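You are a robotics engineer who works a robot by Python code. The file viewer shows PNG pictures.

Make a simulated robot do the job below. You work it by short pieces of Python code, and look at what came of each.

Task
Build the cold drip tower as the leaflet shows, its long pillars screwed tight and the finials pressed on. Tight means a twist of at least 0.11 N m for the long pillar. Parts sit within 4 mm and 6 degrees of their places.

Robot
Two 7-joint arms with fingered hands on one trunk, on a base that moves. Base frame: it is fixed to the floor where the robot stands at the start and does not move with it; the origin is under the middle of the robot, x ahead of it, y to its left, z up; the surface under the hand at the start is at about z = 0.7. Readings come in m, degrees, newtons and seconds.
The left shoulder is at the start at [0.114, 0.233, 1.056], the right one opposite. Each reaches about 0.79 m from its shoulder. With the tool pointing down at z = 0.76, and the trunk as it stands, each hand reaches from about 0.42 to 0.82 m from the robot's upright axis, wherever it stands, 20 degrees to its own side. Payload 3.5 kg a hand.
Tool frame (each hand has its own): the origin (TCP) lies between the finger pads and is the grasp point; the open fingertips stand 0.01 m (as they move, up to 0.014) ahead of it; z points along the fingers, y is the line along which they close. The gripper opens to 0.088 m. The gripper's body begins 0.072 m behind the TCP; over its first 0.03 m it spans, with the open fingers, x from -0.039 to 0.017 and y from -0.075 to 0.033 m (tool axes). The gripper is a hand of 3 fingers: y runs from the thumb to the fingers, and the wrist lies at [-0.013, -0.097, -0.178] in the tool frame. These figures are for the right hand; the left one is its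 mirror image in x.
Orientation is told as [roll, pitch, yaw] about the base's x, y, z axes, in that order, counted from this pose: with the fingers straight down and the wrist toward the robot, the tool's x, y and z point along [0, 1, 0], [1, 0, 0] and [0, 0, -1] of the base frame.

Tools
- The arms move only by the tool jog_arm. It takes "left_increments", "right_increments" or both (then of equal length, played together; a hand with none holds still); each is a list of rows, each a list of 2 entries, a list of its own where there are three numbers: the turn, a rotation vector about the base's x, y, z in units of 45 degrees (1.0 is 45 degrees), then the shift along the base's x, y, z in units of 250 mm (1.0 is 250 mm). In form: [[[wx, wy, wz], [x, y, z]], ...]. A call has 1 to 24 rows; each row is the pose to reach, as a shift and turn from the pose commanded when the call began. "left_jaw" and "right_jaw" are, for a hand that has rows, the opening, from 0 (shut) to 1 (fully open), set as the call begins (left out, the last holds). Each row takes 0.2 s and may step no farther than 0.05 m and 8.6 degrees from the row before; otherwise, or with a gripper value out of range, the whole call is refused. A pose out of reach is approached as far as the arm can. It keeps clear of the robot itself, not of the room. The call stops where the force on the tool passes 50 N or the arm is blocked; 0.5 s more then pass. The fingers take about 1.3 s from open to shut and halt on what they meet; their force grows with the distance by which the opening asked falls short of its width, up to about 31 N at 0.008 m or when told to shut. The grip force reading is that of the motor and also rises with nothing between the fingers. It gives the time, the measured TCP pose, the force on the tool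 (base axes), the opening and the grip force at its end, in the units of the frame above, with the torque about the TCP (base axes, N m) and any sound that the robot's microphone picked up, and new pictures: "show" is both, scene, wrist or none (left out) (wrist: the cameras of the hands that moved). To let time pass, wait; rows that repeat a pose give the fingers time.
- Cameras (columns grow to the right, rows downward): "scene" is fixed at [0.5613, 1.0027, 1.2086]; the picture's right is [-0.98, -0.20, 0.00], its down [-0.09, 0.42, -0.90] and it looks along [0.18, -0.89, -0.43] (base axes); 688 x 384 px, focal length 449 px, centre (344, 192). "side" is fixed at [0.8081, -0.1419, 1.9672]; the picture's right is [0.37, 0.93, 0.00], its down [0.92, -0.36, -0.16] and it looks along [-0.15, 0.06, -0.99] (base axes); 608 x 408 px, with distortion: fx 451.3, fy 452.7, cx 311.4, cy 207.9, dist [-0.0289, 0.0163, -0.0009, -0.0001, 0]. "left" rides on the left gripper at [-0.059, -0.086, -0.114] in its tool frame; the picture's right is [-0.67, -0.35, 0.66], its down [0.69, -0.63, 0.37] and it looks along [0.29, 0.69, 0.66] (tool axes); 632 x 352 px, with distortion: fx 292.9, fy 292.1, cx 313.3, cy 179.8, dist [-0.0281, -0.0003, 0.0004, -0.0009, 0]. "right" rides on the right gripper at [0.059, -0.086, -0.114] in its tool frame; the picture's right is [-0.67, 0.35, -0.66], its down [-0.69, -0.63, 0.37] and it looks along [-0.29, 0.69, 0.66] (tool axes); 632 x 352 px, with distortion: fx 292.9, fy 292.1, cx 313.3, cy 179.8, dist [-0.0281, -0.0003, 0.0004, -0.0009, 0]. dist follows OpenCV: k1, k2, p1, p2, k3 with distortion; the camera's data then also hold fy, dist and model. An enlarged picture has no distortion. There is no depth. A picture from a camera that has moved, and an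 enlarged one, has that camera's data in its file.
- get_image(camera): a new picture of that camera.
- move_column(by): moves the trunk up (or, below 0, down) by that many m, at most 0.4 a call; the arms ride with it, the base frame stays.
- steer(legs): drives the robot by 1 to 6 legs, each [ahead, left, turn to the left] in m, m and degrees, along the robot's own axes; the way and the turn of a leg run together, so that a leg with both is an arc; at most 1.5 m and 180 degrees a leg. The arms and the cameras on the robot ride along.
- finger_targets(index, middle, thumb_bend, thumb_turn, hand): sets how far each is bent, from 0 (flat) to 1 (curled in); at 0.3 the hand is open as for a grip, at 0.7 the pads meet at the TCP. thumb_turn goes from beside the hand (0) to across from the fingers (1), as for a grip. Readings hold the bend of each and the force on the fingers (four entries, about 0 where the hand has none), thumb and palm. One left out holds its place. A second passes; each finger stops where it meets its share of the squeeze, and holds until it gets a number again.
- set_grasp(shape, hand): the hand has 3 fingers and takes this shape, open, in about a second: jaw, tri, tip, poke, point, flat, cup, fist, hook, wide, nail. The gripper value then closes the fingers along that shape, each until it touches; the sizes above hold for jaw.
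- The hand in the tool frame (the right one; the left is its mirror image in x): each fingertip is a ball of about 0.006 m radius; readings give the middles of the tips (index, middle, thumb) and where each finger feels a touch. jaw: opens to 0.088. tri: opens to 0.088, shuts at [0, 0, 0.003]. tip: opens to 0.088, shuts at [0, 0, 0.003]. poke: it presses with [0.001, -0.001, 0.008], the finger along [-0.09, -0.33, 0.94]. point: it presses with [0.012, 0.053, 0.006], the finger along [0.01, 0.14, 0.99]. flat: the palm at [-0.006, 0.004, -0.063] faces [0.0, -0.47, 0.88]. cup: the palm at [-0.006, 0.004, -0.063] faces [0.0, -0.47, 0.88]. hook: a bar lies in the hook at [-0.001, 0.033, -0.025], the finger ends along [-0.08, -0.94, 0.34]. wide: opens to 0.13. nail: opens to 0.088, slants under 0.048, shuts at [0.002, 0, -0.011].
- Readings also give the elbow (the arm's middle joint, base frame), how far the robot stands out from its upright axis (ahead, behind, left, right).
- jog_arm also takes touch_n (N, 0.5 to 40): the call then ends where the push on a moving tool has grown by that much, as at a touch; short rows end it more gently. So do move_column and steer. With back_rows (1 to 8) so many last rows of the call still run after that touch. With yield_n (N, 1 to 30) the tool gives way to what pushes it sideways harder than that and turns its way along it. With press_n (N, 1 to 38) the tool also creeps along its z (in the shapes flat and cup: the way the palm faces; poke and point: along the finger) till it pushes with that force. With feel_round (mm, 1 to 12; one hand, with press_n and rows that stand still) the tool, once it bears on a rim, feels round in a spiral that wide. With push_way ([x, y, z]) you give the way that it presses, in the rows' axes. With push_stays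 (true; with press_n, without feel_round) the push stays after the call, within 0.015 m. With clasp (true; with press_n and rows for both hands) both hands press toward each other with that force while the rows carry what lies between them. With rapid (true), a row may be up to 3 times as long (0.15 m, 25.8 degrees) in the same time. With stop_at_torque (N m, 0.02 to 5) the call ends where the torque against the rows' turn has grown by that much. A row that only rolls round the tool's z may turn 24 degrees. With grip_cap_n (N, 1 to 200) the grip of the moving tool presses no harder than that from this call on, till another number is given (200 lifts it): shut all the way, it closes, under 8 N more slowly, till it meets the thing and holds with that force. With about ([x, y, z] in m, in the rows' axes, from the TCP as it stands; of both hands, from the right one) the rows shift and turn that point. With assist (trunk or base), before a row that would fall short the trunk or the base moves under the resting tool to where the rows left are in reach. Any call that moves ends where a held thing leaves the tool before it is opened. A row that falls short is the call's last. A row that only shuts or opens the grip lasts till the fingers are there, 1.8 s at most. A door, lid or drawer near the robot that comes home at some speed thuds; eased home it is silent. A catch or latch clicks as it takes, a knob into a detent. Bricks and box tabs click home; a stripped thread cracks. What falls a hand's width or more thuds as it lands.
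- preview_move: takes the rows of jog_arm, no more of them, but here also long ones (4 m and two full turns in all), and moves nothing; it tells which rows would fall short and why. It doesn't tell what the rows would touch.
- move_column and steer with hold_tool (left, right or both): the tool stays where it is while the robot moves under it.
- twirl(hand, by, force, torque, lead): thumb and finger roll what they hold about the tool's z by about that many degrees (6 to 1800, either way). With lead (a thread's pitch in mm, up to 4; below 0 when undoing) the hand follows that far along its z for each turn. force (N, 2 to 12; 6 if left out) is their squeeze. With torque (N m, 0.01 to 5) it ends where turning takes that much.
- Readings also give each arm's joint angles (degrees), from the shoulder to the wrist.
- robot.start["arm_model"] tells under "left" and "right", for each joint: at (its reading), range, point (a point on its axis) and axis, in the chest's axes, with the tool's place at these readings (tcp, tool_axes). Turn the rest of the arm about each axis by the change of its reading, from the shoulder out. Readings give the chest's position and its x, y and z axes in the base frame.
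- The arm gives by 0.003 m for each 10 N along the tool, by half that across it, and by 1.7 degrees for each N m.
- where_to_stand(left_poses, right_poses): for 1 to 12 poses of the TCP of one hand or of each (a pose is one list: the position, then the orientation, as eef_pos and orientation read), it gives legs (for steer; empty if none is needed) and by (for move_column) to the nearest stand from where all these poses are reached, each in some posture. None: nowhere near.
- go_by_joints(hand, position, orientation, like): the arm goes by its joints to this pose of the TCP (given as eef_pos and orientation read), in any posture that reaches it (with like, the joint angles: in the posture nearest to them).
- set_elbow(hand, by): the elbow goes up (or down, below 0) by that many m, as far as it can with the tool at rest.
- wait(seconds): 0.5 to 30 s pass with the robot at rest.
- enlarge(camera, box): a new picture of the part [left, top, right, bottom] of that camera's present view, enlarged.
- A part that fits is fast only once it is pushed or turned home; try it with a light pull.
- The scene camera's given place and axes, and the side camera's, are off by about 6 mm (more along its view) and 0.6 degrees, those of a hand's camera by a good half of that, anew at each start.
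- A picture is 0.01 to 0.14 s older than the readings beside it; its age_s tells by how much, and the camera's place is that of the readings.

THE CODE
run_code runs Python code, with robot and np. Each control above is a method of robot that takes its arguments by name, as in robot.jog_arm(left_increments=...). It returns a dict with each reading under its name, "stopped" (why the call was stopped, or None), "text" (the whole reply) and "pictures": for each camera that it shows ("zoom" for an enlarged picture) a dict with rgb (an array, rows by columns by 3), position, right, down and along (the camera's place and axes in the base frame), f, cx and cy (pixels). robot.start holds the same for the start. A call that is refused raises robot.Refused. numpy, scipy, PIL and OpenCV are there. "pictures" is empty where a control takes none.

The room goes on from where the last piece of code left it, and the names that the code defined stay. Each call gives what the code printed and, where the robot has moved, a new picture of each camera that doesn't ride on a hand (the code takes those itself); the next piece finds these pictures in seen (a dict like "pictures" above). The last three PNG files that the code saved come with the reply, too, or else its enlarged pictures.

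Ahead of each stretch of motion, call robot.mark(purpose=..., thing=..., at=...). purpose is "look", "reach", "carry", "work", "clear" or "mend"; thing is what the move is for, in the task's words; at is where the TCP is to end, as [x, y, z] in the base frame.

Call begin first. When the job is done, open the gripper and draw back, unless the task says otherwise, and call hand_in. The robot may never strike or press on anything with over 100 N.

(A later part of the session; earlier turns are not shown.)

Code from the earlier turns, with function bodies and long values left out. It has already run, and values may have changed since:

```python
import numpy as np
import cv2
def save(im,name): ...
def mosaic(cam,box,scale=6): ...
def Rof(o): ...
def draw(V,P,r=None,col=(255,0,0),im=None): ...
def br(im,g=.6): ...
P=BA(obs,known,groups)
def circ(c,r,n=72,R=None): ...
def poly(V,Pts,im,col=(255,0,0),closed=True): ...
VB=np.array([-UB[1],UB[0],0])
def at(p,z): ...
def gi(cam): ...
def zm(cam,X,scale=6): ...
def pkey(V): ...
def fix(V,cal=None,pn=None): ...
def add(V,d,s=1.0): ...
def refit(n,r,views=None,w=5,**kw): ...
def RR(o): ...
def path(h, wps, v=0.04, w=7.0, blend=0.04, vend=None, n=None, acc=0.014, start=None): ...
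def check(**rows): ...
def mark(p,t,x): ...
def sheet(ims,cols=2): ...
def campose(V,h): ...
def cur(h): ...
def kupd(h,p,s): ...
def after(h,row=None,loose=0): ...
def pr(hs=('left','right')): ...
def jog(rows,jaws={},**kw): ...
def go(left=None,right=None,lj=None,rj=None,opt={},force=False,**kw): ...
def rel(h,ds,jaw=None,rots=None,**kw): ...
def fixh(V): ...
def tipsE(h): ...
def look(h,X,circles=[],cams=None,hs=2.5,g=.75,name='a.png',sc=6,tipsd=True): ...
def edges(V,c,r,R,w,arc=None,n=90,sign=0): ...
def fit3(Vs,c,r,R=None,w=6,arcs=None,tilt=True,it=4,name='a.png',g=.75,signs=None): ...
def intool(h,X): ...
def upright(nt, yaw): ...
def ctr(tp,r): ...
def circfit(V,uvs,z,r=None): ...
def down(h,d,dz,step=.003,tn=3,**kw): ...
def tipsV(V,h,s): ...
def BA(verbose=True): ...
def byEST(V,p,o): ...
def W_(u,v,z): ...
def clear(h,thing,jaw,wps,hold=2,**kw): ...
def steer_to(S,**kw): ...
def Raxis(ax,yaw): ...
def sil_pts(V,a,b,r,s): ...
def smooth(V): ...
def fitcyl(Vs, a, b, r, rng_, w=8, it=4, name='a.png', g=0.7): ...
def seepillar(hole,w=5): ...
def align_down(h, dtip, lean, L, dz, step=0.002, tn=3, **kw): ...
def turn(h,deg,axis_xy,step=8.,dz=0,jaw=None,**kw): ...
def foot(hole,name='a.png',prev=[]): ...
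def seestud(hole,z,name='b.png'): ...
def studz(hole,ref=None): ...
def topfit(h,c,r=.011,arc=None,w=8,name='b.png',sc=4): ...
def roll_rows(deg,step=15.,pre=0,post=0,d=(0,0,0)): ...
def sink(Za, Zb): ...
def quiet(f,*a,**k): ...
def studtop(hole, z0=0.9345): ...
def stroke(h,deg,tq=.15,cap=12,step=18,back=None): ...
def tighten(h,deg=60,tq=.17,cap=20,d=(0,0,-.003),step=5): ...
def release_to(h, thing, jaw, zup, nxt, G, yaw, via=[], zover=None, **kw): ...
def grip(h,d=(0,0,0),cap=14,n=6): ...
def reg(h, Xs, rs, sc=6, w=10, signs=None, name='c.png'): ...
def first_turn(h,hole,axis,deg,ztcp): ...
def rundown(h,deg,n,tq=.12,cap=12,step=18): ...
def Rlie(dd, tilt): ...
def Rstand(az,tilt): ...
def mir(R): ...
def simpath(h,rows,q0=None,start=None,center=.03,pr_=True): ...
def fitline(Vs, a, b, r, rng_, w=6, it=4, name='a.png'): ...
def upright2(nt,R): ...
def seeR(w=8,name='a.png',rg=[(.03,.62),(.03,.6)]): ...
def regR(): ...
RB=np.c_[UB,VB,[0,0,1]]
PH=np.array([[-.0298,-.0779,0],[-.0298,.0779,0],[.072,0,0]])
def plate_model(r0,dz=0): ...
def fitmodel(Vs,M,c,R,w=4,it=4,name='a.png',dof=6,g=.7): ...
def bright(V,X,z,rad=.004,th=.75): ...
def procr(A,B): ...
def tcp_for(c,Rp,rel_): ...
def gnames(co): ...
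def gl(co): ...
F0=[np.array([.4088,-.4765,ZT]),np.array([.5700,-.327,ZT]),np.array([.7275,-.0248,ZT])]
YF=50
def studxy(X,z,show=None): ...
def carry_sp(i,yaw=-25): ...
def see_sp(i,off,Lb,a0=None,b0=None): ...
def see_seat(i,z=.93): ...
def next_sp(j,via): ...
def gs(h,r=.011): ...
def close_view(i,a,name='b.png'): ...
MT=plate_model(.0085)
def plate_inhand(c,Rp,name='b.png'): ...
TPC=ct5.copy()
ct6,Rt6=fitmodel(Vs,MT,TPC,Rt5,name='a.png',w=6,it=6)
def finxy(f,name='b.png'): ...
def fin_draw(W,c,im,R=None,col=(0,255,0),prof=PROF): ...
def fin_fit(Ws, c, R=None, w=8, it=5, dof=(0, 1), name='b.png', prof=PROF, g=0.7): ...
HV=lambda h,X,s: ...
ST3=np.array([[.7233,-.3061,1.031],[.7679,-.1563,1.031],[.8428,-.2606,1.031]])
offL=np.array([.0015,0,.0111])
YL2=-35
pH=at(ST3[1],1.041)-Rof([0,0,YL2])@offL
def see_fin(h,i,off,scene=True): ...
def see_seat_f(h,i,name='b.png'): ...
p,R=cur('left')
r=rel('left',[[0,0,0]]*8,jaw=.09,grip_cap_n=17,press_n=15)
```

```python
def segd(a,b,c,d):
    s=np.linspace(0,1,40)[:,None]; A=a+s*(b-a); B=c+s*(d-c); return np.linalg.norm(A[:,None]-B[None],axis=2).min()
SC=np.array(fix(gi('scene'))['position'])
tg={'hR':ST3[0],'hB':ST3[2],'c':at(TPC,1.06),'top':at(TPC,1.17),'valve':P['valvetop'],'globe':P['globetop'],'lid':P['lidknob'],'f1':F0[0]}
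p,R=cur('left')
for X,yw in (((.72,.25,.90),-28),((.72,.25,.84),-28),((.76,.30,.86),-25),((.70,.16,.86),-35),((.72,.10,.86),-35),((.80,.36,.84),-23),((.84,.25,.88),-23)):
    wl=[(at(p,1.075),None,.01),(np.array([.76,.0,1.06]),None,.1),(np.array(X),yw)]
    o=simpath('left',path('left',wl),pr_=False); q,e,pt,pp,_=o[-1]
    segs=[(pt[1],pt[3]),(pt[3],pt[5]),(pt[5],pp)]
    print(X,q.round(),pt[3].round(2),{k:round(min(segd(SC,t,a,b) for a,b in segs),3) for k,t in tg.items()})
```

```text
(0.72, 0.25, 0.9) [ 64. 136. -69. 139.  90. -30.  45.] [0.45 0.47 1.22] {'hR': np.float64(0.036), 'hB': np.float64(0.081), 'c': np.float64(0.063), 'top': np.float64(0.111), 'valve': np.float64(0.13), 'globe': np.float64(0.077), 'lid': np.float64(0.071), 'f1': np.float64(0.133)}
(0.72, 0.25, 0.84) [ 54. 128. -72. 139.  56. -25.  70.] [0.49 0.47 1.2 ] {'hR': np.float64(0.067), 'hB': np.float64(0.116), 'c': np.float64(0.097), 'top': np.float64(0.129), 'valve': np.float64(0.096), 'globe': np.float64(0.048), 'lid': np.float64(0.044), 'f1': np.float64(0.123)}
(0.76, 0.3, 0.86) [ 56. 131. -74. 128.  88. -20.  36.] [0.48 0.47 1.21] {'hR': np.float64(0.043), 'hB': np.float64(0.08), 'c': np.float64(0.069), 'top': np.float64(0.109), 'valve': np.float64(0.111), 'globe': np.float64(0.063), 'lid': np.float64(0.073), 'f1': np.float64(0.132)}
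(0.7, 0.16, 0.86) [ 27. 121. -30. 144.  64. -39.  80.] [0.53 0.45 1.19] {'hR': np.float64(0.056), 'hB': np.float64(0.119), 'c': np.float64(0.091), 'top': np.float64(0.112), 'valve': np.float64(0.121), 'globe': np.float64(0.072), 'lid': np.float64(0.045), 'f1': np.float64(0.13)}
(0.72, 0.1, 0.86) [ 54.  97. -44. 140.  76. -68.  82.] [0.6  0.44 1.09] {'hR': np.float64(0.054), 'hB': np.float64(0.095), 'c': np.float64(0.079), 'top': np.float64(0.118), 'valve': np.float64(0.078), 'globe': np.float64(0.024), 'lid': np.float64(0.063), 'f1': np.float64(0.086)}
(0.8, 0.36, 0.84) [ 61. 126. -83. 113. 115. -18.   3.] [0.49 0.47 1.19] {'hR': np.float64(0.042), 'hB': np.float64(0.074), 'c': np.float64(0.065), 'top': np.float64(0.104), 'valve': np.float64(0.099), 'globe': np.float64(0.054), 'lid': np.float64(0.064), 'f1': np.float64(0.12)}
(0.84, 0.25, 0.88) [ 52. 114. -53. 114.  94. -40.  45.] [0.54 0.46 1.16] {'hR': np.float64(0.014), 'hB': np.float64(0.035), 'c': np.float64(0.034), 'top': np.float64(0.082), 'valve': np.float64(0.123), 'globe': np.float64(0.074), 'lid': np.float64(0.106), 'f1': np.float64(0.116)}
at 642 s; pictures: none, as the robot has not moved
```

```python
p,R=cur('left'); up=at(p,1.07)
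mark('clear','finial',up)
rows=[[[0,0,0],[0,0,0]]]*3+path('left',[(up,None)],v=.03,acc=.02,vend=.03)
jog({'left':rows},{'left':.38})
offR=np.array([-.0014,.001,.0114]); p,R=cur('right'); YR=-10
pH=at(ST3[2],1.041)-Rof([0,0,YR])@offR
wr=[(at(p,.80),YF,.04),(np.array([.61,-.33,1.07]),None,.07),(at(pH,1.066),YR,.012),(pH,YR)]
wl=[(np.array([.755,.05,1.06]),None,.1),(np.array([.72,.25,.82]),-28)]
rows=path('right',wr,v=.04,acc=.011); o=simpath('right',rows,pr_=False)
for q,e,pt,pp,RR_ in o: print((RB.T@(pp-at(TPC,0))).round(3),end=' ')
mark('carry','finial',pH-[0,0,.02])
go(left=wl,right=wr,opt={'v':.04,'acc':.011}); gs('right',.01)
c1_,dz=see_fin('right',2,offR)
Ws=fix(zm('scene',at(ST3[1],1.034),16)); im2=br(Ws['rgb'],.7); fin_draw(Ws,at(ST3[1],1.0209),im2); save(im2,'a.png')
```

```text
t 645.6 stopped: None {'right_touch': [[0.0033, 0.009, 0.0038], [-0.0083, 0.009, 0.0034], [0.0005, -0.0085, 0.0026]]}
  left [0.7677, -0.1567, 1.0628] [0.0, 0.1, -34.9] F [0.7, -0.5, 0.7] M [-0.02, 0.03, 0.02] open 0.0334 grip 0.1 [0.0, 0.0, 0.1, 0.0, 0.0, 0.0] q [110, 48, -57, 92, 106, -110, 92]
  EST left [ 0.7678 -0.1576  1.0627] [ -0.04   0.06 -35.04] innov [ 0.6  0.4 -7.4] sd [0.7 0.7 1.1]
[-0.169 -0.143  0.719] [-0.169 -0.143  0.736] [-0.169 -0.143  0.763] [-0.168 -0.143  0.799] [-0.164 -0.142  0.838] [-0.158 -0.14   0.876] [-0.153 -0.139  0.914] [-0.147 -0.138  0.952] [-0.142 -0.136  0.99 ] [-0.134 -0.133  1.027] [-0.113 -0.121  1.057] [-0.083 -0.101  1.068] [-0.051 -0.08   1.068] [-0.019 -0.059  1.068] [ 0.01  -0.039  1.067] [ 0.034 -0.023  1.067] [ 0.053 -0.011  1.066] [ 0.066 -0.002  1.065] [7.100e-02 1.000e-03 1.057e+00] [0.071 0.002 1.052] rows 20 t 650.6 stopped: None {'right_touch': [[0.0026, 0.0091, 0.0029], [-0.0088, 0.008, 0.0038], [-0.0011, -0.0078, 0.0012]]}
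  left [0.7222, 0.2513, 0.8202] [-0.1, 0.4, -28.4] F [-0.1, -0.1, 0.4] M [0.02, -0.02, 0.02] open 0.0334 grip 0.0 [0.0, 0.0, 0.1, 0.0, 0.0, 0.0] q [56, 126, -77, 139, 48, -25, 76]
  right [0.8411, -0.2591, 1.0527] [0.1, 0.0, -9.6] F [1.1, -0.8, -0.6] M [0.04, -0.04, 0.0] open 0.0123 grip 9.8 [5.4, 3.9, 0.0, 0.0, 8.8, 0.0] q [118, 30, -70, 48, 105, -86, 56]
  EST left [0.7209 0.2502 0.8203] [ -0.17   0.38 -28.45] innov [1.5 0.4 0.5] sd [0.8 0.8 0.9]
  EST right [ 0.8417 -0.2589  1.0524] [ 0.1   0.05 -9.61] innov [-0.7  0.2  0. ] sd [0.8 0.8 0.8]
   650.6 [[0.0048, 0.0109, 0.0027], [-0.0093, 0.0122, 0.003], [0.0003, -0.0124, 0.0028]] [5.4, 3.9, 0.0, 0.0, 8.8, 0.0] [0.66, 0.64, 0.65, 1.0] 0.0123 9.8 [-3.3  0.4 13.3]
fin [ 0.8428 -0.2613  1.041 ] axis [0. 0. 1.] res 0.81
pose [ 0.7749 -0.2405  1.0222] rpy [  0.03   0.51 -16.61] res 0.22
plate seen-known at stud [ 1.3 -0.   0.7]
hand cam: finial-stud [-1.3 -0.6  9.3] in tool [-2.2  1.5 11.4] EST-based [-0.4  0.2 10. ]
at 651 s; pictures: scene, side, c.png, b.png, a.png
```

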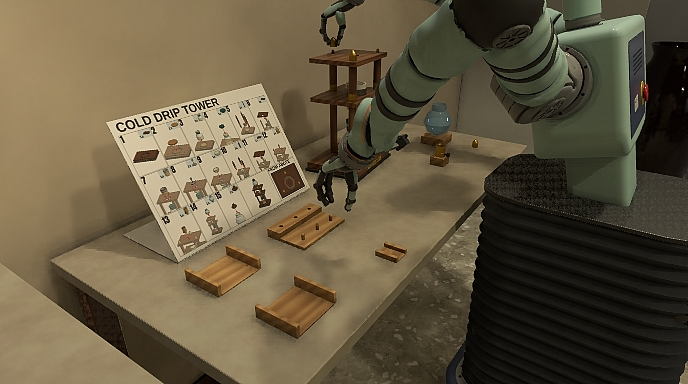

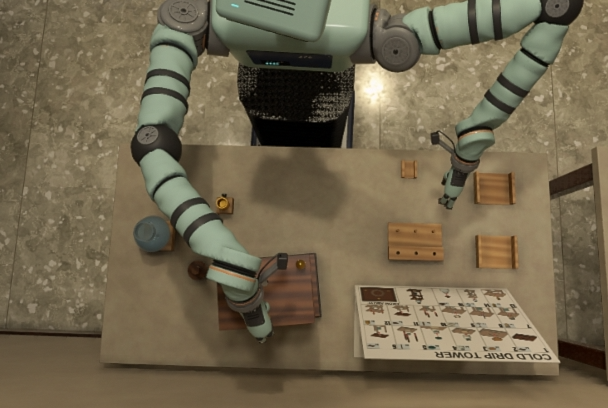

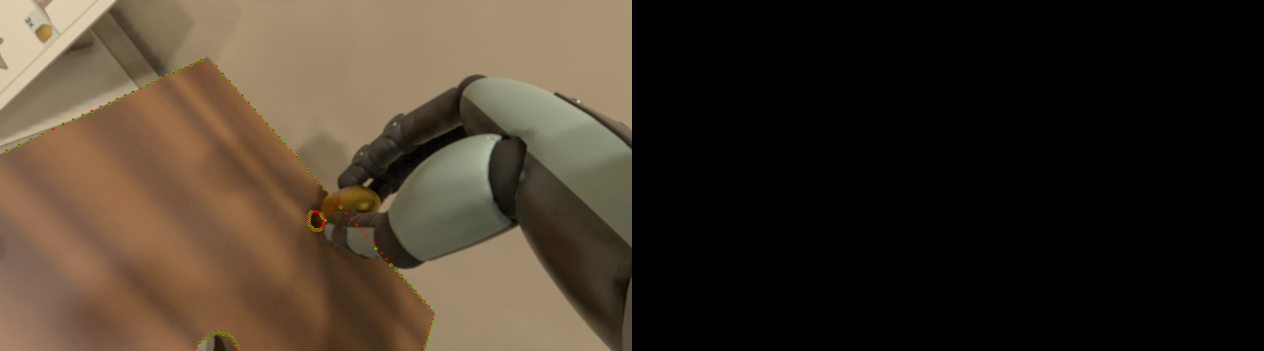

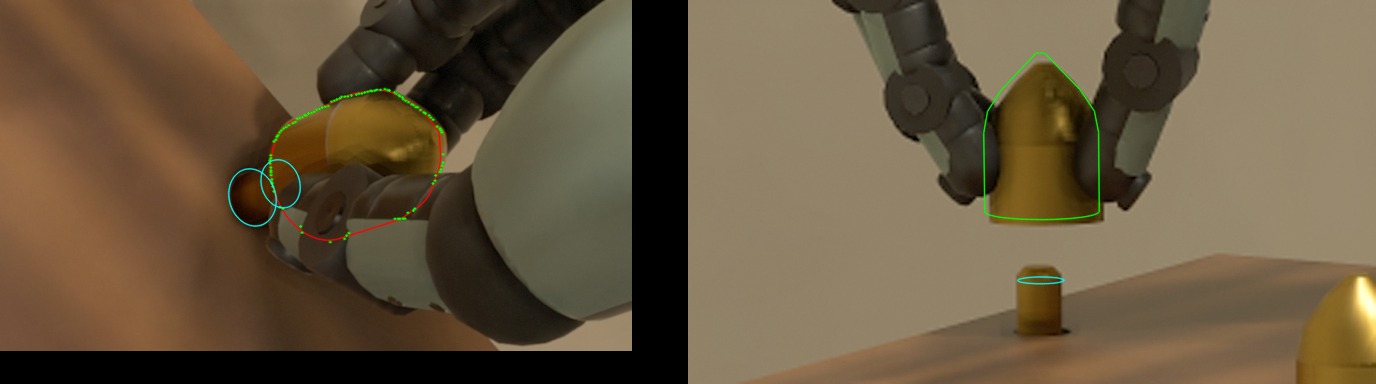

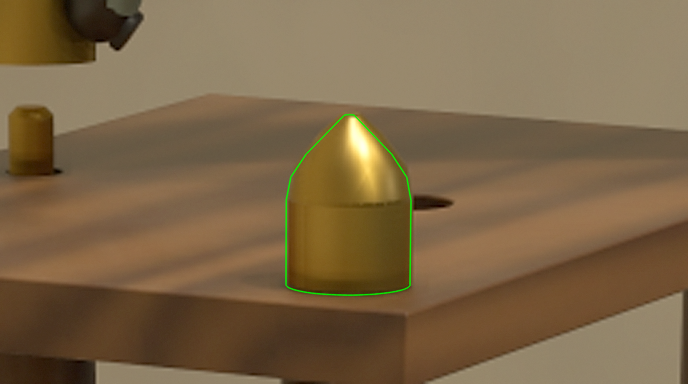

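```python
def put_fin(h,i,dxy,dz,off):
    p,R=cur(h); mark('carry','finial',p+[dxy[0],dxy[1],-dz])
    down(h,dxy,dz,step=.0021,tn=3); gs(h,.01)
    p,R=cur(h); gap=(p+R@off)[2]-1.0209; print('bottom above plate',gap)
    assert gap<.0045
    mark('work','finial',p-[0,0,.001])
    r=rel(h,[[0,0,0]]*8,jaw=.09,grip_cap_n=17,press_n=15); gs(h,.01)
    see_seat_f(h,i)
put_fin('right',2,(.0013,.0005),.0195,offR)
```

```text
t 652.9 stopped: None {'right_touch': [[0.0041, 0.008, 0.0036], [-0.0081, 0.0085, 0.0036], [-0.0011, -0.0084, 0.0023]]}
  right [0.8437, -0.2576, 1.0332] [0.1, 0.0, -10.1] F [0.3, -0.3, 0.7] M [-0.01, 0.0, 0.0] open 0.0117 grip 6.8 [2.6, 3.4, 0.1, 0.0, 5.9, 0.0] q [117, 30, -71, 50, 103, -84, 57]
  EST right [ 0.8432 -0.2581  1.033 ] [  0.06   0.05 -10.07] innov [0.7 0.8 0.4] sd [0.7 0.7 0.7]
   652.9 [[0.0059, 0.0122, 0.0033], [-0.0087, 0.0134, 0.0034], [0.0003, -0.0124, 0.0028]] [2.6, 3.4, 0.1, 0.0, 5.9, 0.0] [0.65, 0.64, 0.66, 1.0] 0.0117 6.8 [-2.4  1.1 13.8]
bottom above plate 0.0007387318513709662
t 655.2 stopped: None {'left_mean force': [-0.08, 0.11, -0.18], 'right_mean force': [1.3, 0.25, 13.79], 'right_touch': [[0.0024, 0.0083, 0.0026], [-0.0096, 0.0098, 0.0018], [0.0004, -0.0083, 0.0043]], 'heard': 'snap'}
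  right [0.8428, -0.2581, 1.0303] [0.1, -0.2, -10.0] F [2.3, 0.9, 14.8] M [-0.04, 0.02, 0.02] open 0.012 grip 16.0 [8.9, 8.4, 0.0, 0.1, 19.2, 0.1] q [116, 30, -71, 51, 102, -84, 58]
  EST right [ 0.8428 -0.258   1.0303] [  0.08  -0.16 -10.03] innov [-0.7  0.2 -2.8] sd [0.8 0.8 1.1]
   655.2 [[0.005, 0.0108, 0.0031], [-0.0108, 0.0134, 0.0015], [-0.0002, -0.011, 0.0016]] [8.9, 8.4, 0.0, 0.1, 19.2, 0.1] [0.66, 0.65, 0.66, 1.0] 0.012 16.0 [-4.6  1.6 13.3]
at 655 s; pictures: scene, side, b.png
```

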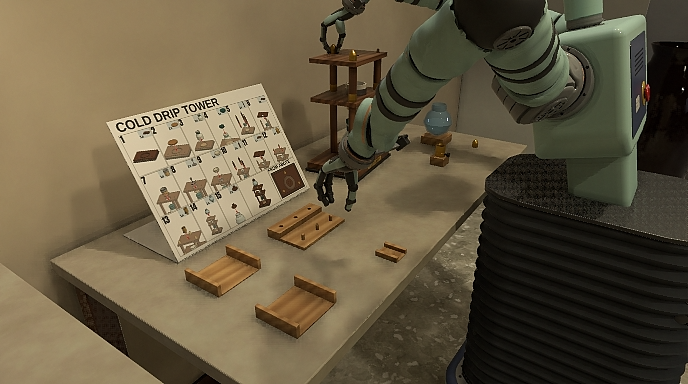

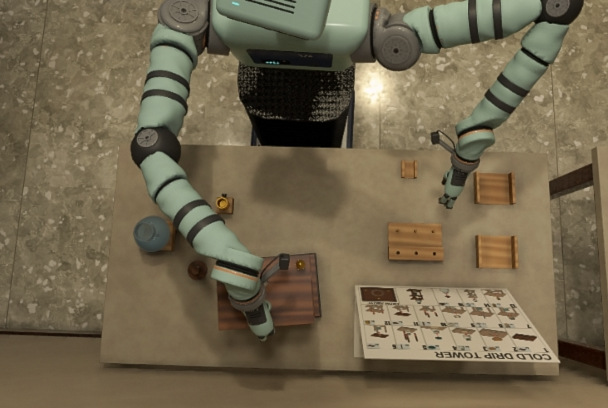

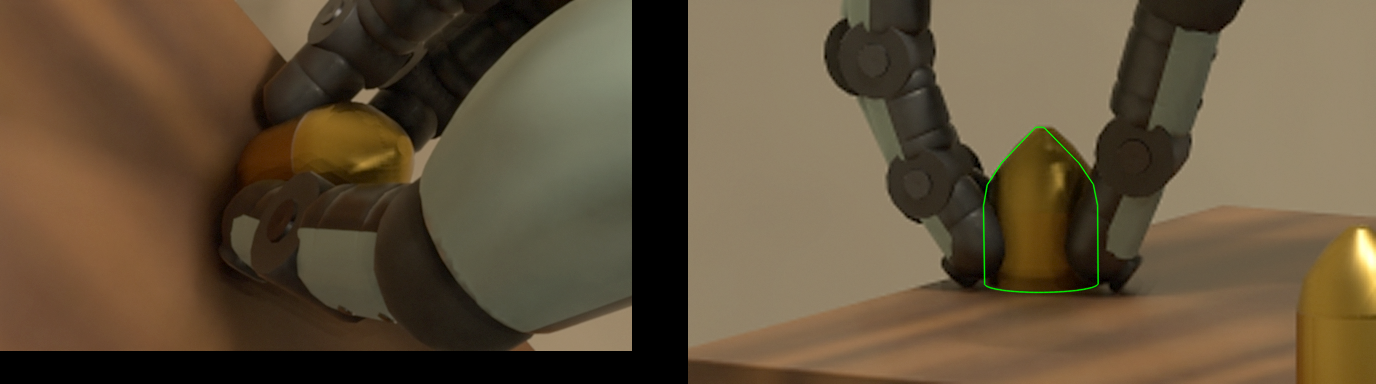

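```python
F1,_,i0=fin_fit([fix(zm('scene',F0[0]+[0,0,.013],20)),fix(zm('side',F0[0]+[0,0,.013],20))],F0[0],name='b.png',w=10)
p,R=cur('right'); up=at(p,1.074)
for Y1 in (-20,-35,-50):
    G=at(F1,.712)+Rof([0,0,Y1])@np.array([.0003,0,0])
    wr=[(np.array([.64,-.42,1.06]),None,.1),(at(G+[.02,-.005,0],.88),Y1,.06),(at(G,.80),Y1,.03),(at(G,.742),Y1)]
    rows=path('right',[(up,None,.005)]+wr+[(G,Y1)],n=24); print(Y1,check(right=rows)); o=simpath('right',rows)
```

```text
fin [ 0.4089 -0.4763  0.7007] axis [0. 0. 1.] res 0.71
-20 True
    [116.  29. -71.  48. 103. -84.  56.] 0.0 elb [ 0.47 -0.32  1.15] wr [ 0.74 -0.25  1.22] tcp [ 0.84 -0.26  1.04]
    [117.  41. -70.  62. 106. -89.  62.] 0.0 elb [ 0.44 -0.37  1.17] wr [ 0.7  -0.28  1.25] tcp [ 0.8  -0.29  1.07]
    [112.  62. -69.  86. 109. -90.  67.] 0.0 elb [ 0.36 -0.45  1.16] wr [ 0.62 -0.35  1.24] tcp [ 0.71 -0.36  1.07]
    [104.  82. -67. 104. 109. -86.  66.] 0.0 elb [ 0.26 -0.49  1.15] wr [ 0.53 -0.4   1.22] tcp [ 0.63 -0.42  1.04]
    [ 92. 100. -67. 121. 103. -71.  62.] 0.0 elb [ 0.16 -0.5   1.15] wr [ 0.44 -0.43  1.15] tcp [ 0.54 -0.45  0.98]
    [ 80. 116. -74. 132.  89. -49.  57.] 0.0 elb [ 0.09 -0.47  1.16] wr [ 0.36 -0.45  1.08] tcp [ 0.46 -0.47  0.9 ]
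    [ 71. 116. -89. 134.  51. -32.  73.] 0.0 elb [ 0.09 -0.47  1.16] wr [ 0.32 -0.46  0.99] tcp [ 0.41 -0.48  0.81]
    [ 65. 105. -96. 128.  20. -31.  98.] 0.0 elb [ 0.12 -0.5   1.12] wr [ 0.31 -0.45  0.91] tcp [ 0.41 -0.48  0.73]
    [ 63. 102. -96. 126.  15. -32. 103.] 0.0 elb [ 0.13 -0.5   1.11] wr [ 0.31 -0.45  0.89] tcp [ 0.41 -0.48  0.71]
-35 True
    [117.  29. -71.  48. 103. -84.  56.] 0.0 elb [ 0.47 -0.32  1.15] wr [ 0.74 -0.25  1.22] tcp [ 0.84 -0.26  1.04]
    [118.  40. -71.  62. 106. -90.  65.] 0.0 elb [ 0.44 -0.37  1.17] wr [ 0.7  -0.28  1.25] tcp [ 0.8  -0.29  1.07]
    [114.  61. -71.  87. 108. -92.  74.] 0.0 elb [ 0.36 -0.45  1.17] wr [ 0.62 -0.34  1.24] tcp [ 0.71 -0.36  1.07]
    [108.  81. -70. 106. 107. -89.  78.] 0.0 elb [ 0.27 -0.49  1.16] wr [ 0.53 -0.39  1.22] tcp [ 0.63 -0.42  1.04]
    [ 98.  98. -72. 123.  99. -79.  80.] 0.0 elb [ 0.17 -0.5   1.15] wr [ 0.45 -0.41  1.15] tcp [ 0.54 -0.45  0.98]
    [ 86. 114. -78. 135.  82. -62.  82.] 0.0 elb [ 0.1  -0.48  1.16] wr [ 0.37 -0.43  1.08] tcp [ 0.46 -0.47  0.9 ]
    [ 75. 114. -91. 138.  48. -49.  98.] 0.0 elb [ 0.09 -0.48  1.15] wr [ 0.33 -0.43  0.99] tcp [ 0.41 -0.48  0.81]
    [ 67. 103. -97. 131.  26. -48. 115.] 0.0 elb [ 0.13 -0.5   1.11] wr [ 0.32 -0.43  0.91] tcp [ 0.41 -0.48  0.73]
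    [ 65. 100. -97. 129.  23. -49. 118.] 0.0 elb [ 0.14 -0.5   1.1 ] wr [ 0.32 -0.43  0.89] tcp [ 0.41 -0.48  0.71]
-50 True
    [117.  29. -71.  48. 103. -84.  56.] 0.0 elb [ 0.47 -0.32  1.15] wr [ 0.74 -0.25  1.22] tcp [ 0.84 -0.26  1.04]
    [118.  40. -72.  62. 106. -91.  69.] 0.0 elb [ 0.44 -0.37  1.17] wr [ 0.7  -0.28  1.25] tcp [ 0.8  -0.29  1.07]
    [116.  61. -73.  87. 108. -94.  81.] 0.0 elb [ 0.36 -0.44  1.18] wr [ 0.62 -0.33  1.24] tcp [ 0.71 -0.36  1.07]
    [111.  80. -74. 106. 107. -94.  89.] 0.0 elb [ 0.27 -0.49  1.17] wr [ 0.54 -0.38  1.22] tcp [ 0.63 -0.42  1.04]
    [103.  96. -77. 124.  99. -88.  97.] 0.0 elb [ 0.19 -0.5   1.16] wr [ 0.46 -0.4   1.15] tcp [ 0.54 -0.45  0.98]
    [ 93. 110. -82. 137.  83. -77. 104.] 0.0 elb [ 0.12 -0.48  1.15] wr [ 0.38 -0.41  1.08] tcp [ 0.46 -0.47  0.9 ]
    [ 79. 110. -93. 140.  54. -66. 118.] 0.0 elb [ 0.11 -0.49  1.14] wr [ 0.34 -0.41  0.99] tcp [ 0.41 -0.48  0.81]
    [ 70.  99. -99. 133.  36. -65. 131.] 0.0 elb [ 0.15 -0.5   1.1 ] wr [ 0.34 -0.41  0.91] tcp [ 0.41 -0.48  0.73]
    [ 68.  97. -99. 131.  33. -65. 133.] 0.0 elb [ 0.16 -0.51  1.09] wr [ 0.34 -0.41  0.89] tcp [ 0.41 -0.48  0.71]
at 655 s; pictures: scene, side, b.png
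```

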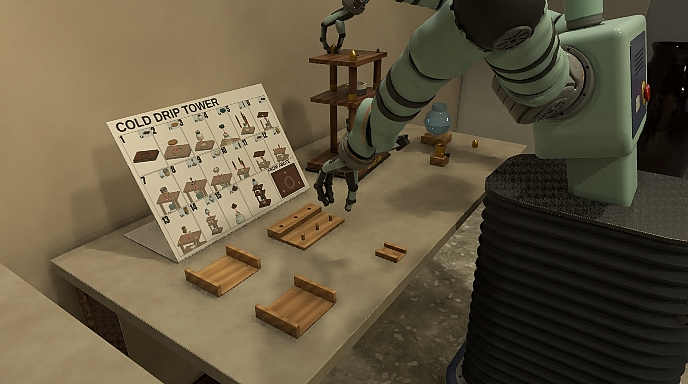

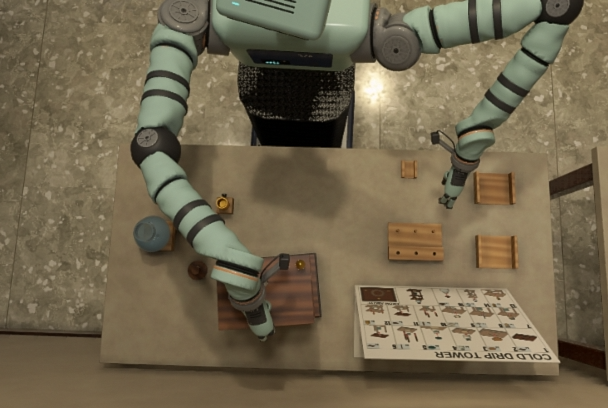

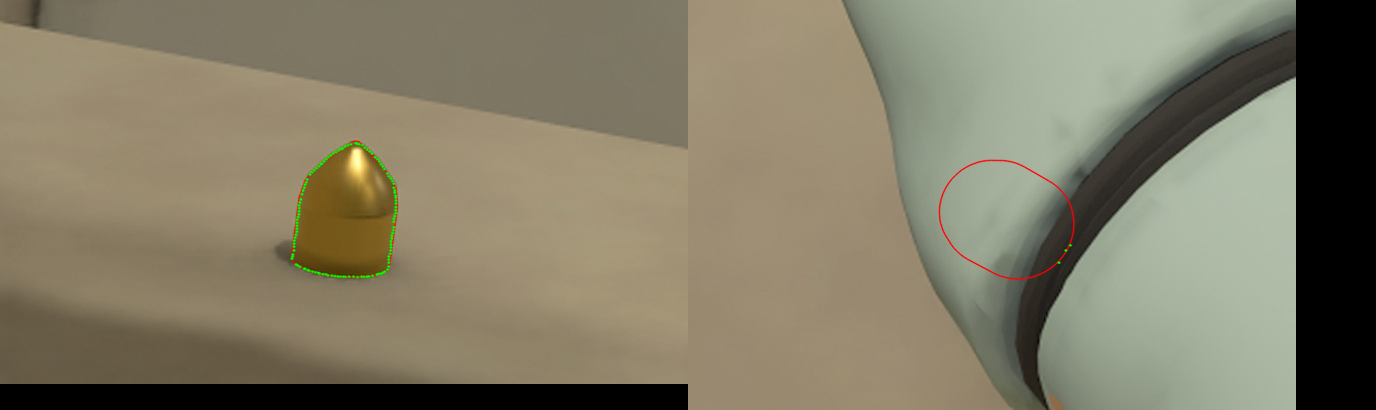

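```python
p,R=cur('right'); up=at(p,1.076); Y1=-28
mark('clear','finial',at(p,1.07))
rows=[[[0,0,0],[0,0,.003/.25]]]+[[[0,0,0],[0,0,.005/.25]]]*2+[[r[0],(np.array(r[1])+[0,0,.005/.25]).tolist()] for r in path('right',[(up-[0,0,.005],None)],v=.03,acc=.02,vend=.03)]
jog({'right':rows},{'right':.38})
G=at(F1,.712)+Rof([0,0,Y1])@np.array([.0003,0,0])
wr=[(np.array([.64,-.42,1.06]),None,.1),(at(G+[.02,-.005,0],.88),Y1,.06),(at(G,.80),Y1,.03),(at(G,.742),Y1)]
mark('reach','finial',G)
go(right=wr,opt={'v':.045})
cr,_,i2=fin_fit([HV('right',F1+[0,0,.013],4)],F1,name=None,w=14); print('right in tool',intool('right',cr)*1e3,intool('right',F1)*1e3)
W=fix(zm('scene',F1+[0,0,.025],14)); im=br(W['rgb'],.7); draw(W,tipsE('right'),.006,im=im); fin_draw(W,F1,im)
Ws=fix(zm('scene',at(ST3[2],1.034),16)); im2=br(Ws['rgb'],.7); fin_draw(Ws,at(ST3[2],1.0209),im2)
save(sheet([i2[0],im,im2]),'b.png')
```

```text
t 656.9 stopped: None {}
  right [0.8441, -0.2567, 1.0698] [0.2, 0.0, -10.1] F [0.3, 0.7, -1.1] M [-0.03, 0.01, 0.02] open 0.0345 grip 0.0 [0.1, 0.0, 0.1, 0.1, 0.0, 0.1] q [120, 28, -69, 44, 105, -88, 55]
  EST right [ 0.8432 -0.2579  1.0692] [  0.14   0.14 -10.12] innov [ 0.9  0.3 -6.9] sd [0.7 0.7 1.1]
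rows 19 t 661.8 stopped: None {}
  right [0.4089, -0.4765, 0.7418] [0.0, -0.4, -27.8] F [-0.3, -0.2, 0.0] M [-0.01, 0.01, 0.02] open 0.0345 grip 0.0 [0.0, 0.0, 0.0, 0.0, 0.0, 0.1] q [68, 107, -97, 133, 25, -40, 105]
  EST right [ 0.4089 -0.4765  0.742 ] [ -0.08  -0.32 -27.82] innov [-0.3 -0.7 -0. ] sd [0.9 0.9 0.9]
fin [ 0.4085 -0.4778  0.7007] axis [0. 0. 1.] res 0.29
right in tool [-1.25275875  0.06793643 41.2824411 ] [ 0.24607854 -0.28933222 41.27827886]
at 662 s; pictures: scene, side, b.png
```

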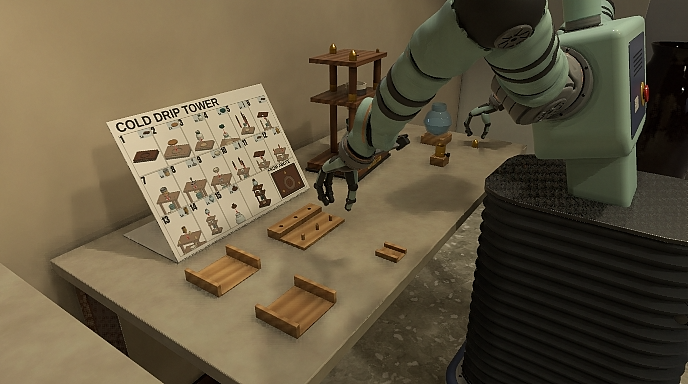

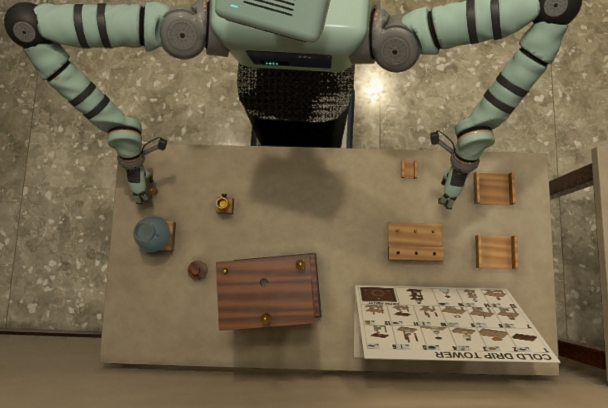

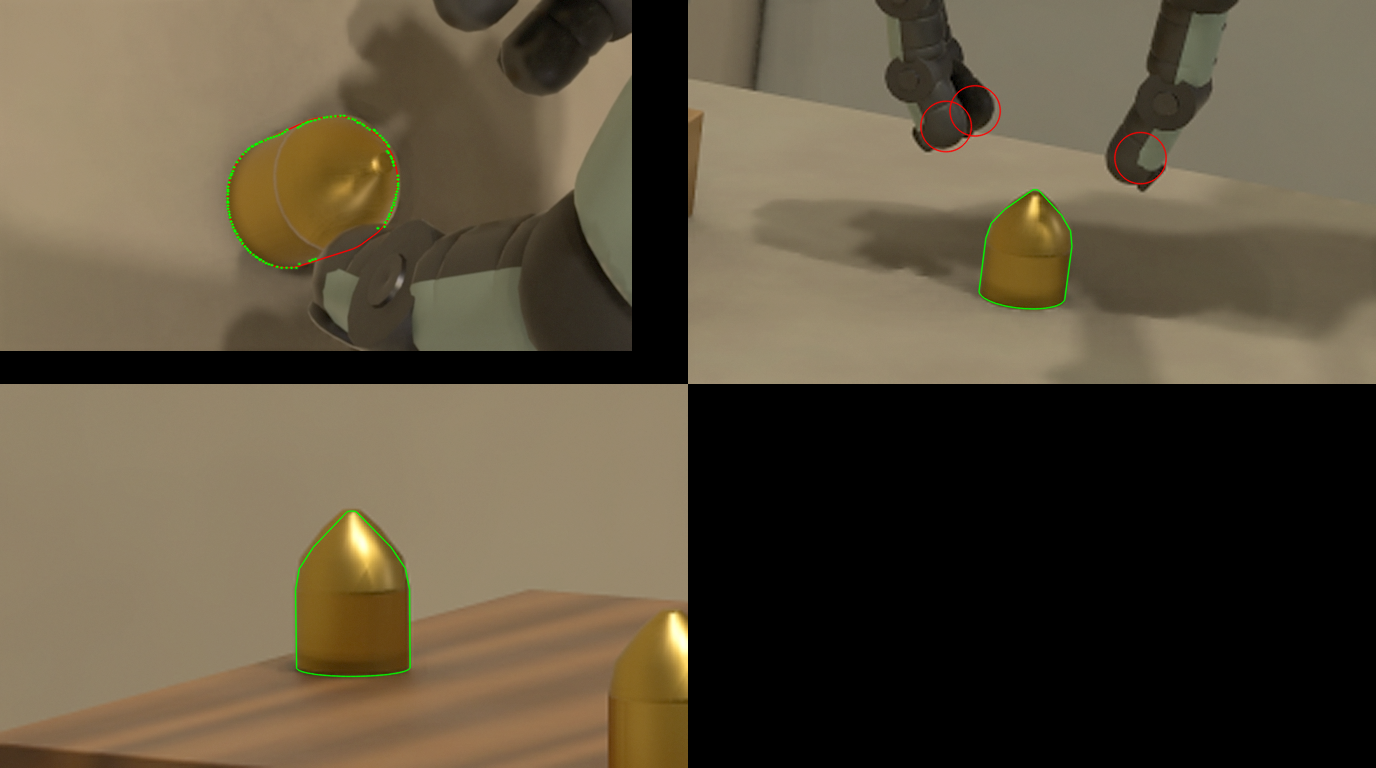

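```python
import inspect
pr()
```

```text
t 661.8 stopped: None {}
  left [0.7217, 0.2498, 0.8221] [0.0, 0.4, -28.4] F [-0.9, 0.5, 0.7] M [0.0, -0.02, 0.0] open 0.0334 grip 0.1 [0.0, 0.0, 0.1, 0.1, 0.1, 0.0] q [56, 126, -77, 139, 49, -25, 75]
  right [0.4089, -0.4765, 0.7418] [0.0, -0.4, -27.8] F [-0.3, -0.2, 0.0] M [-0.01, 0.01, 0.02] open 0.0345 grip 0.0 [0.0, 0.0, 0.0, 0.0, 0.0, 0.1] q [68, 107, -97, 133, 25, -40, 105]
at 662 s; pictures: none, as the robot has not moved
```

```python
p,R=cur('right'); d=R@np.array([-.0009,0,0]); d[2]=0
tg=at(p+d,0.712); mark('reach','finial',tg)
go(right=[(tg,Y1)],opt={'v':.009},touch_n=4)
rel('right',[[0,0,0]]*7,jaw=.105,grip_cap_n=10); gs('right',.01)
W=HV('right',at(F1,.712),2.5); save(br(W['rgb'],.7),'b.png')
```

```text
rows 5 t 663.4 stopped: None {}
  right [0.4076, -0.479, 0.7119] [-0.3, 0.0, -27.9] F [-0.3, 0.9, -0.4] M [-0.01, 0.0, -0.01] open 0.0345 grip 0.1 [0.1, 0.0, 0.0, 0.1, 0.0, 0.1] q [65, 103, -97, 129, 19, -41, 111]
  EST right [ 0.4081 -0.4783  0.7119] [ -0.36   0.1  -27.86] innov [-1.  -2.2 -0.3] sd [0.7 0.7 0.7]
t 665.4 stopped: None {'left_mean force': [-0.07, -0.04, -0.13], 'right_mean force': [0.06, -0.1, 0.08], 'right_touch': [[0.0034, 0.0096, 0.0024], [-0.0061, 0.0095, 0.0027], [-0.0016, -0.0089, 0.0024]]}
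  right [0.4078, -0.479, 0.7124] [-0.4, 0.0, -27.9] F [0.4, 0.1, 0.6] M [-0.02, -0.04, 0.04] open 0.0139 grip 7.0 [4.3, 1.6, 0.0, 0.0, 5.5, 0.1] q [65, 103, -97, 129, 19, -41, 111]
  EST right [ 0.4079 -0.4786  0.712 ] [ -0.42   0.08 -27.86] innov [-0.4 -1.3  0.3] sd [0.6 0.6 0.6]
   665.4 [[0.0045, 0.012, 0.0028], [-0.0094, 0.0131, 0.0026], [0.0, -0.0134, 0.0019]] [4.3, 1.6, 0.0, 0.0, 5.5, 0.1] [0.64, 0.64, 0.64, 1.0] 0.0139 7.0 [-3.4  0.3 14.1]
at 665 s; pictures: scene, side, b.png
```

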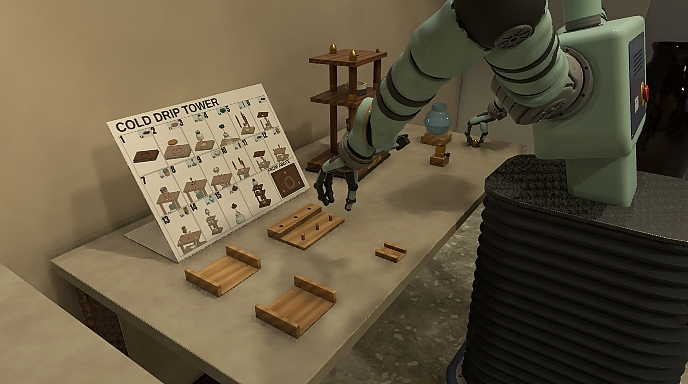

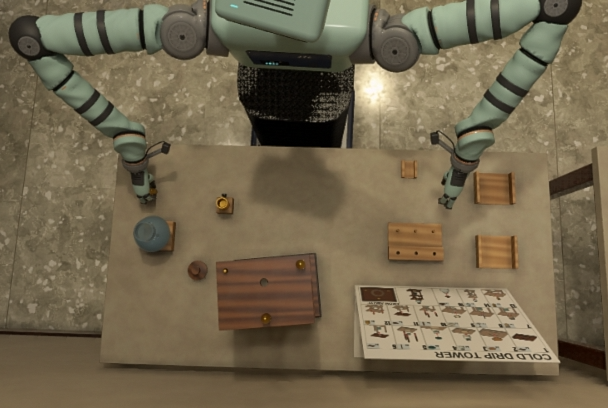

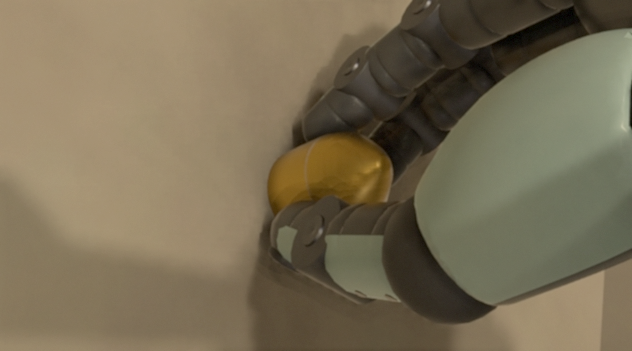

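```python
offR=np.array([-.0014,.001,.0114]); yw=-12
pH=at(ST3[0],1.041)-Rof([0,0,yw])@offR; print(pH)
p,R=cur('right'); mark('carry','finial',pH)
go(right=[(at(p,.80),Y1,.04),([.47,-.44,.94],-22,.06),([.61,-.365,1.068],-15,.04),(at(pH,1.068),yw,.012),(pH,yw)])
gs('right',.01)
see_fin('right',0,offR)
```

```text
[ 0.72261293 -0.30452268  1.0524    ]
rows 19 t 670.2 stopped: None {'right_touch': [[0.0026, 0.009, 0.0027], [-0.0074, 0.0094, 0.003], [-0.0004, -0.0098, 0.0021]]}
  right [0.723, -0.3038, 1.0549] [0.4, 0.3, -12.1] F [0.2, 0.1, -1.1] M [0.02, -0.01, -0.02] open 0.0125 grip 6.8 [3.9, 2.5, 0.0, 0.0, 5.6, 0.1] q [114, 57, -68, 90, 108, -93, 76]
  EST right [ 0.7228 -0.3042  1.0535] [  0.42   0.33 -12.05] innov [0.4 0.6 1.8] sd [0.8 0.8 0.9]
   670.2 [[0.0052, 0.012, 0.0036], [-0.0099, 0.0122, 0.0031], [0.0, -0.0134, 0.0019]] [3.9, 2.5, 0.0, 0.0, 5.6, 0.1] [0.64, 0.65, 0.64, 1.0] 0.0125 6.8 [-2.5  0.3 14. ]
fin [ 0.7241 -0.3057  1.0421] axis [0. 0. 1.] res 0.72
pose [ 0.7752 -0.2402  1.0217] rpy [  0.22   0.24 -16.72] res 0.02
plate seen-known at stud [1.5 0.2 0.6]
hand cam: finial-stud [-0.7  0.3 10.5] in tool [-1.2  1.6 11.4] EST-based [ 0.2  0.4 11.1]
at 670 s; pictures: scene, side, c.png, b.png
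```

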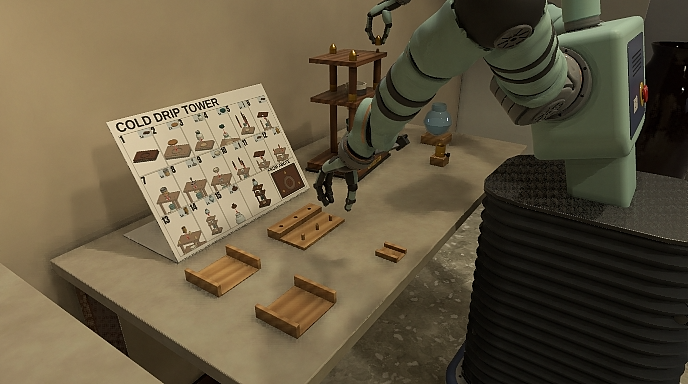

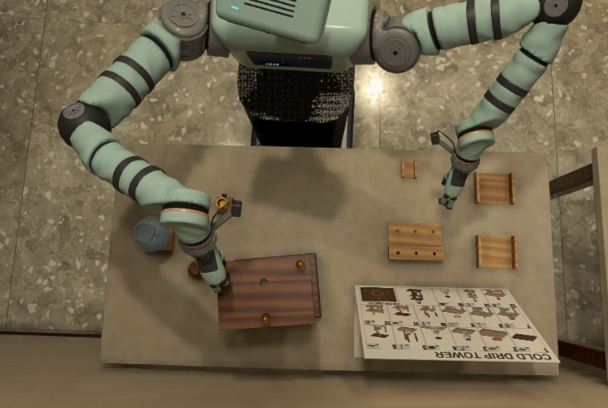

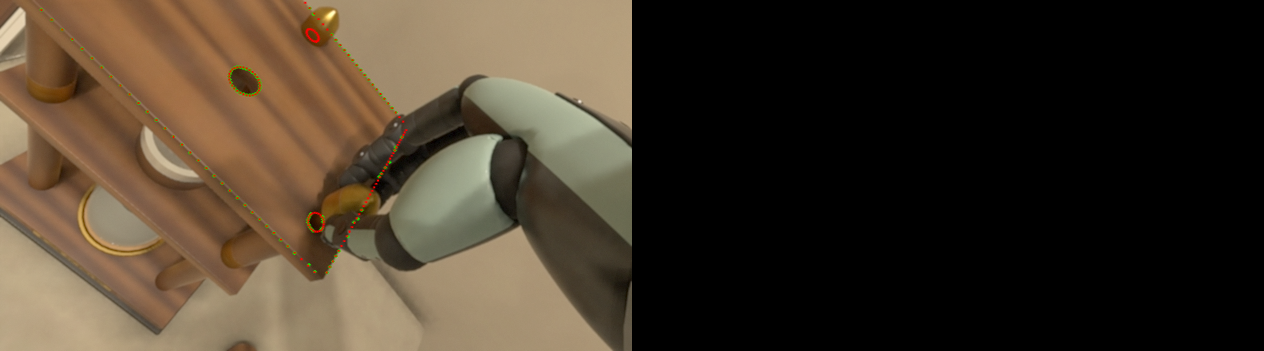

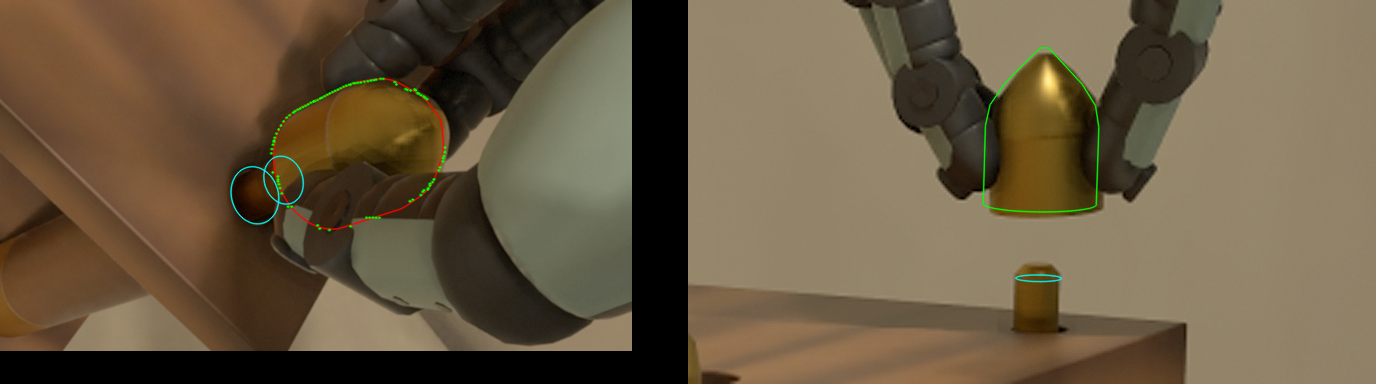

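```python
put_fin('right',0,(.0006,-.0003),.0195,offR)
```

```text
t 672.5 stopped: None {'right_touch': [[0.0032, 0.0083, 0.0031], [-0.0072, 0.0089, 0.0031], [0.0001, -0.0086, 0.0021]]}
  right [0.7247, -0.3035, 1.033] [0.4, 0.3, -12.1] F [0.4, -0.3, 1.5] M [0.01, -0.04, 0.01] open 0.0125 grip 7.1 [3.7, 2.6, 0.0, 0.0, 5.7, 0.1] q [111, 57, -68, 92, 105, -91, 77]
  EST right [ 0.7236 -0.3041  1.034 ] [  0.36   0.34 -12.07] innov [ 0.5  0.9 -0.1] sd [0.7 0.7 0.7]
   672.5 [[0.0054, 0.0111, 0.0039], [-0.0099, 0.0122, 0.0031], [0.0, -0.0134, 0.0019]] [3.7, 2.6, 0.0, 0.0, 5.7, 0.1] [0.65, 0.65, 0.64, 1.0] 0.0125 7.1 [-3.1  0.1 13.9]
bottom above plate 0.0016396800954985302
t 674.6 stopped: None {'left_mean force': [0.21, -0.07, -0.01], 'right_mean force': [-0.01, -0.42, 13.95], 'right_touch': [[0.0037, 0.0082, 0.0035], [-0.0082, 0.0092, 0.0029], [-0.0006, -0.0094, 0.0023]], 'heard': 'snap'}
  right [0.7244, -0.3025, 1.0301] [0.3, -0.2, -12.0] F [-0.1, -0.7, 15.0] M [-0.04, 0.01, -0.02] open 0.0127 grip 17.4 [10.6, 9.0, 0.0, 0.1, 18.5, 0.1] q [111, 57, -68, 92, 104, -90, 77]
  EST right [ 0.7242 -0.3031  1.0304] [  0.3   -0.1  -12.02] innov [ 1.1  1.8 -3.6] sd [0.8 0.8 1.1]
   674.6 [[0.0057, 0.0098, 0.0035], [-0.0103, 0.0115, 0.0015], [-0.0009, -0.012, 0.002]] [10.6, 9.0, 0.0, 0.1, 18.5, 0.1] [0.67, 0.67, 0.65, 1.0] 0.0127 17.4 [-3.4  0.6 12.9]
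at 675 s; pictures: scene, side, b.png
```

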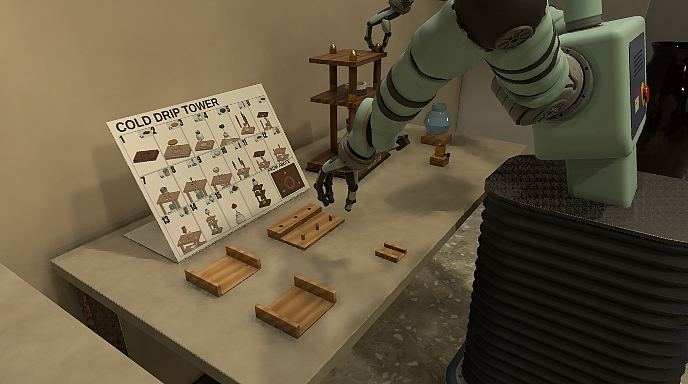

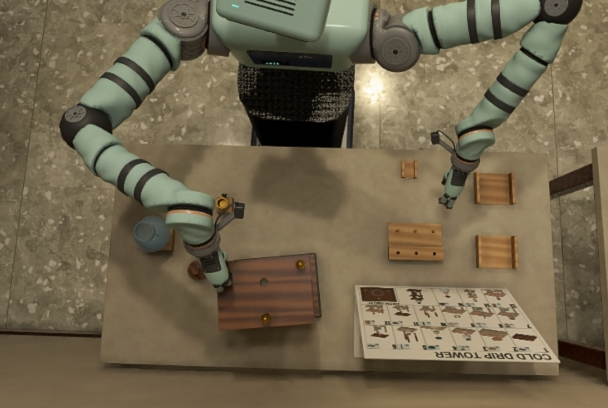

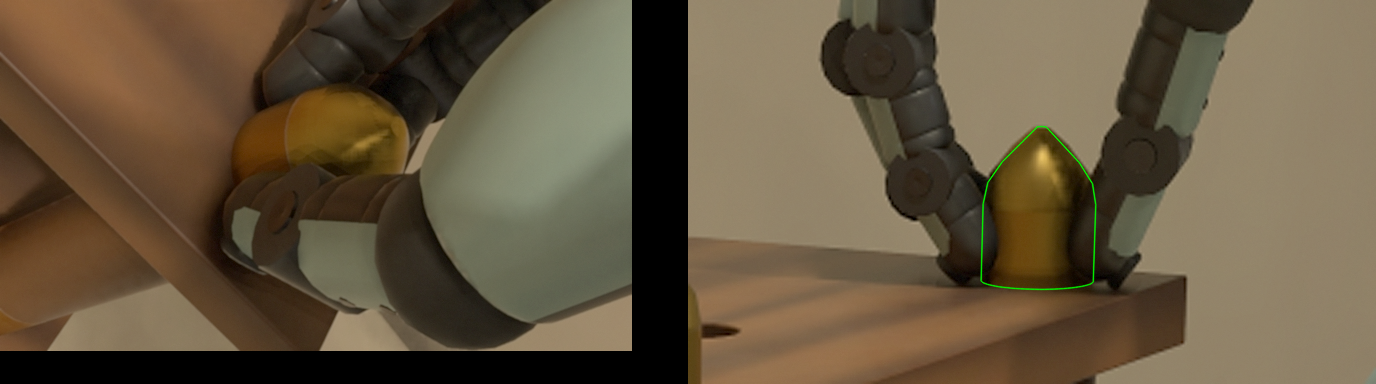

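```python
print({k:np.round(v,4) for k,v in P.items() if k in('valvetop','globetop','lidknob')})
Vm=mosaic('scene',[160,195,255,265],6); save(cv2.resize(br(Vm['rgb'],.8),None,fx=2,fy=2,interpolation=cv2.INTER_CUBIC),'a.png')
Vs=[fix(zm('scene',at(P['valvetop'],.735),14)),fix(zm('side',at(P['valvetop'],.745),12))]
save(sheet([br(V['rgb'],.7) for V in Vs]),'b.png')
Vm2=mosaic('side',[350,280,440,365],6); save(cv2.resize(cv2.rotate(br(Vm2['rgb'],.8),cv2.ROTATE_180),None,fx=2,fy=2,interpolation=cv2.INTER_CUBIC),'c.png')
```

```text
{'lidknob': array([ 0.666 , -0.4329,  0.7335]), 'globetop': array([ 0.5379, -0.5009,  0.8319]), 'valvetop': array([ 0.5246, -0.3001,  0.7605])}
at 675 s; pictures: a.png, b.png, c.png
```

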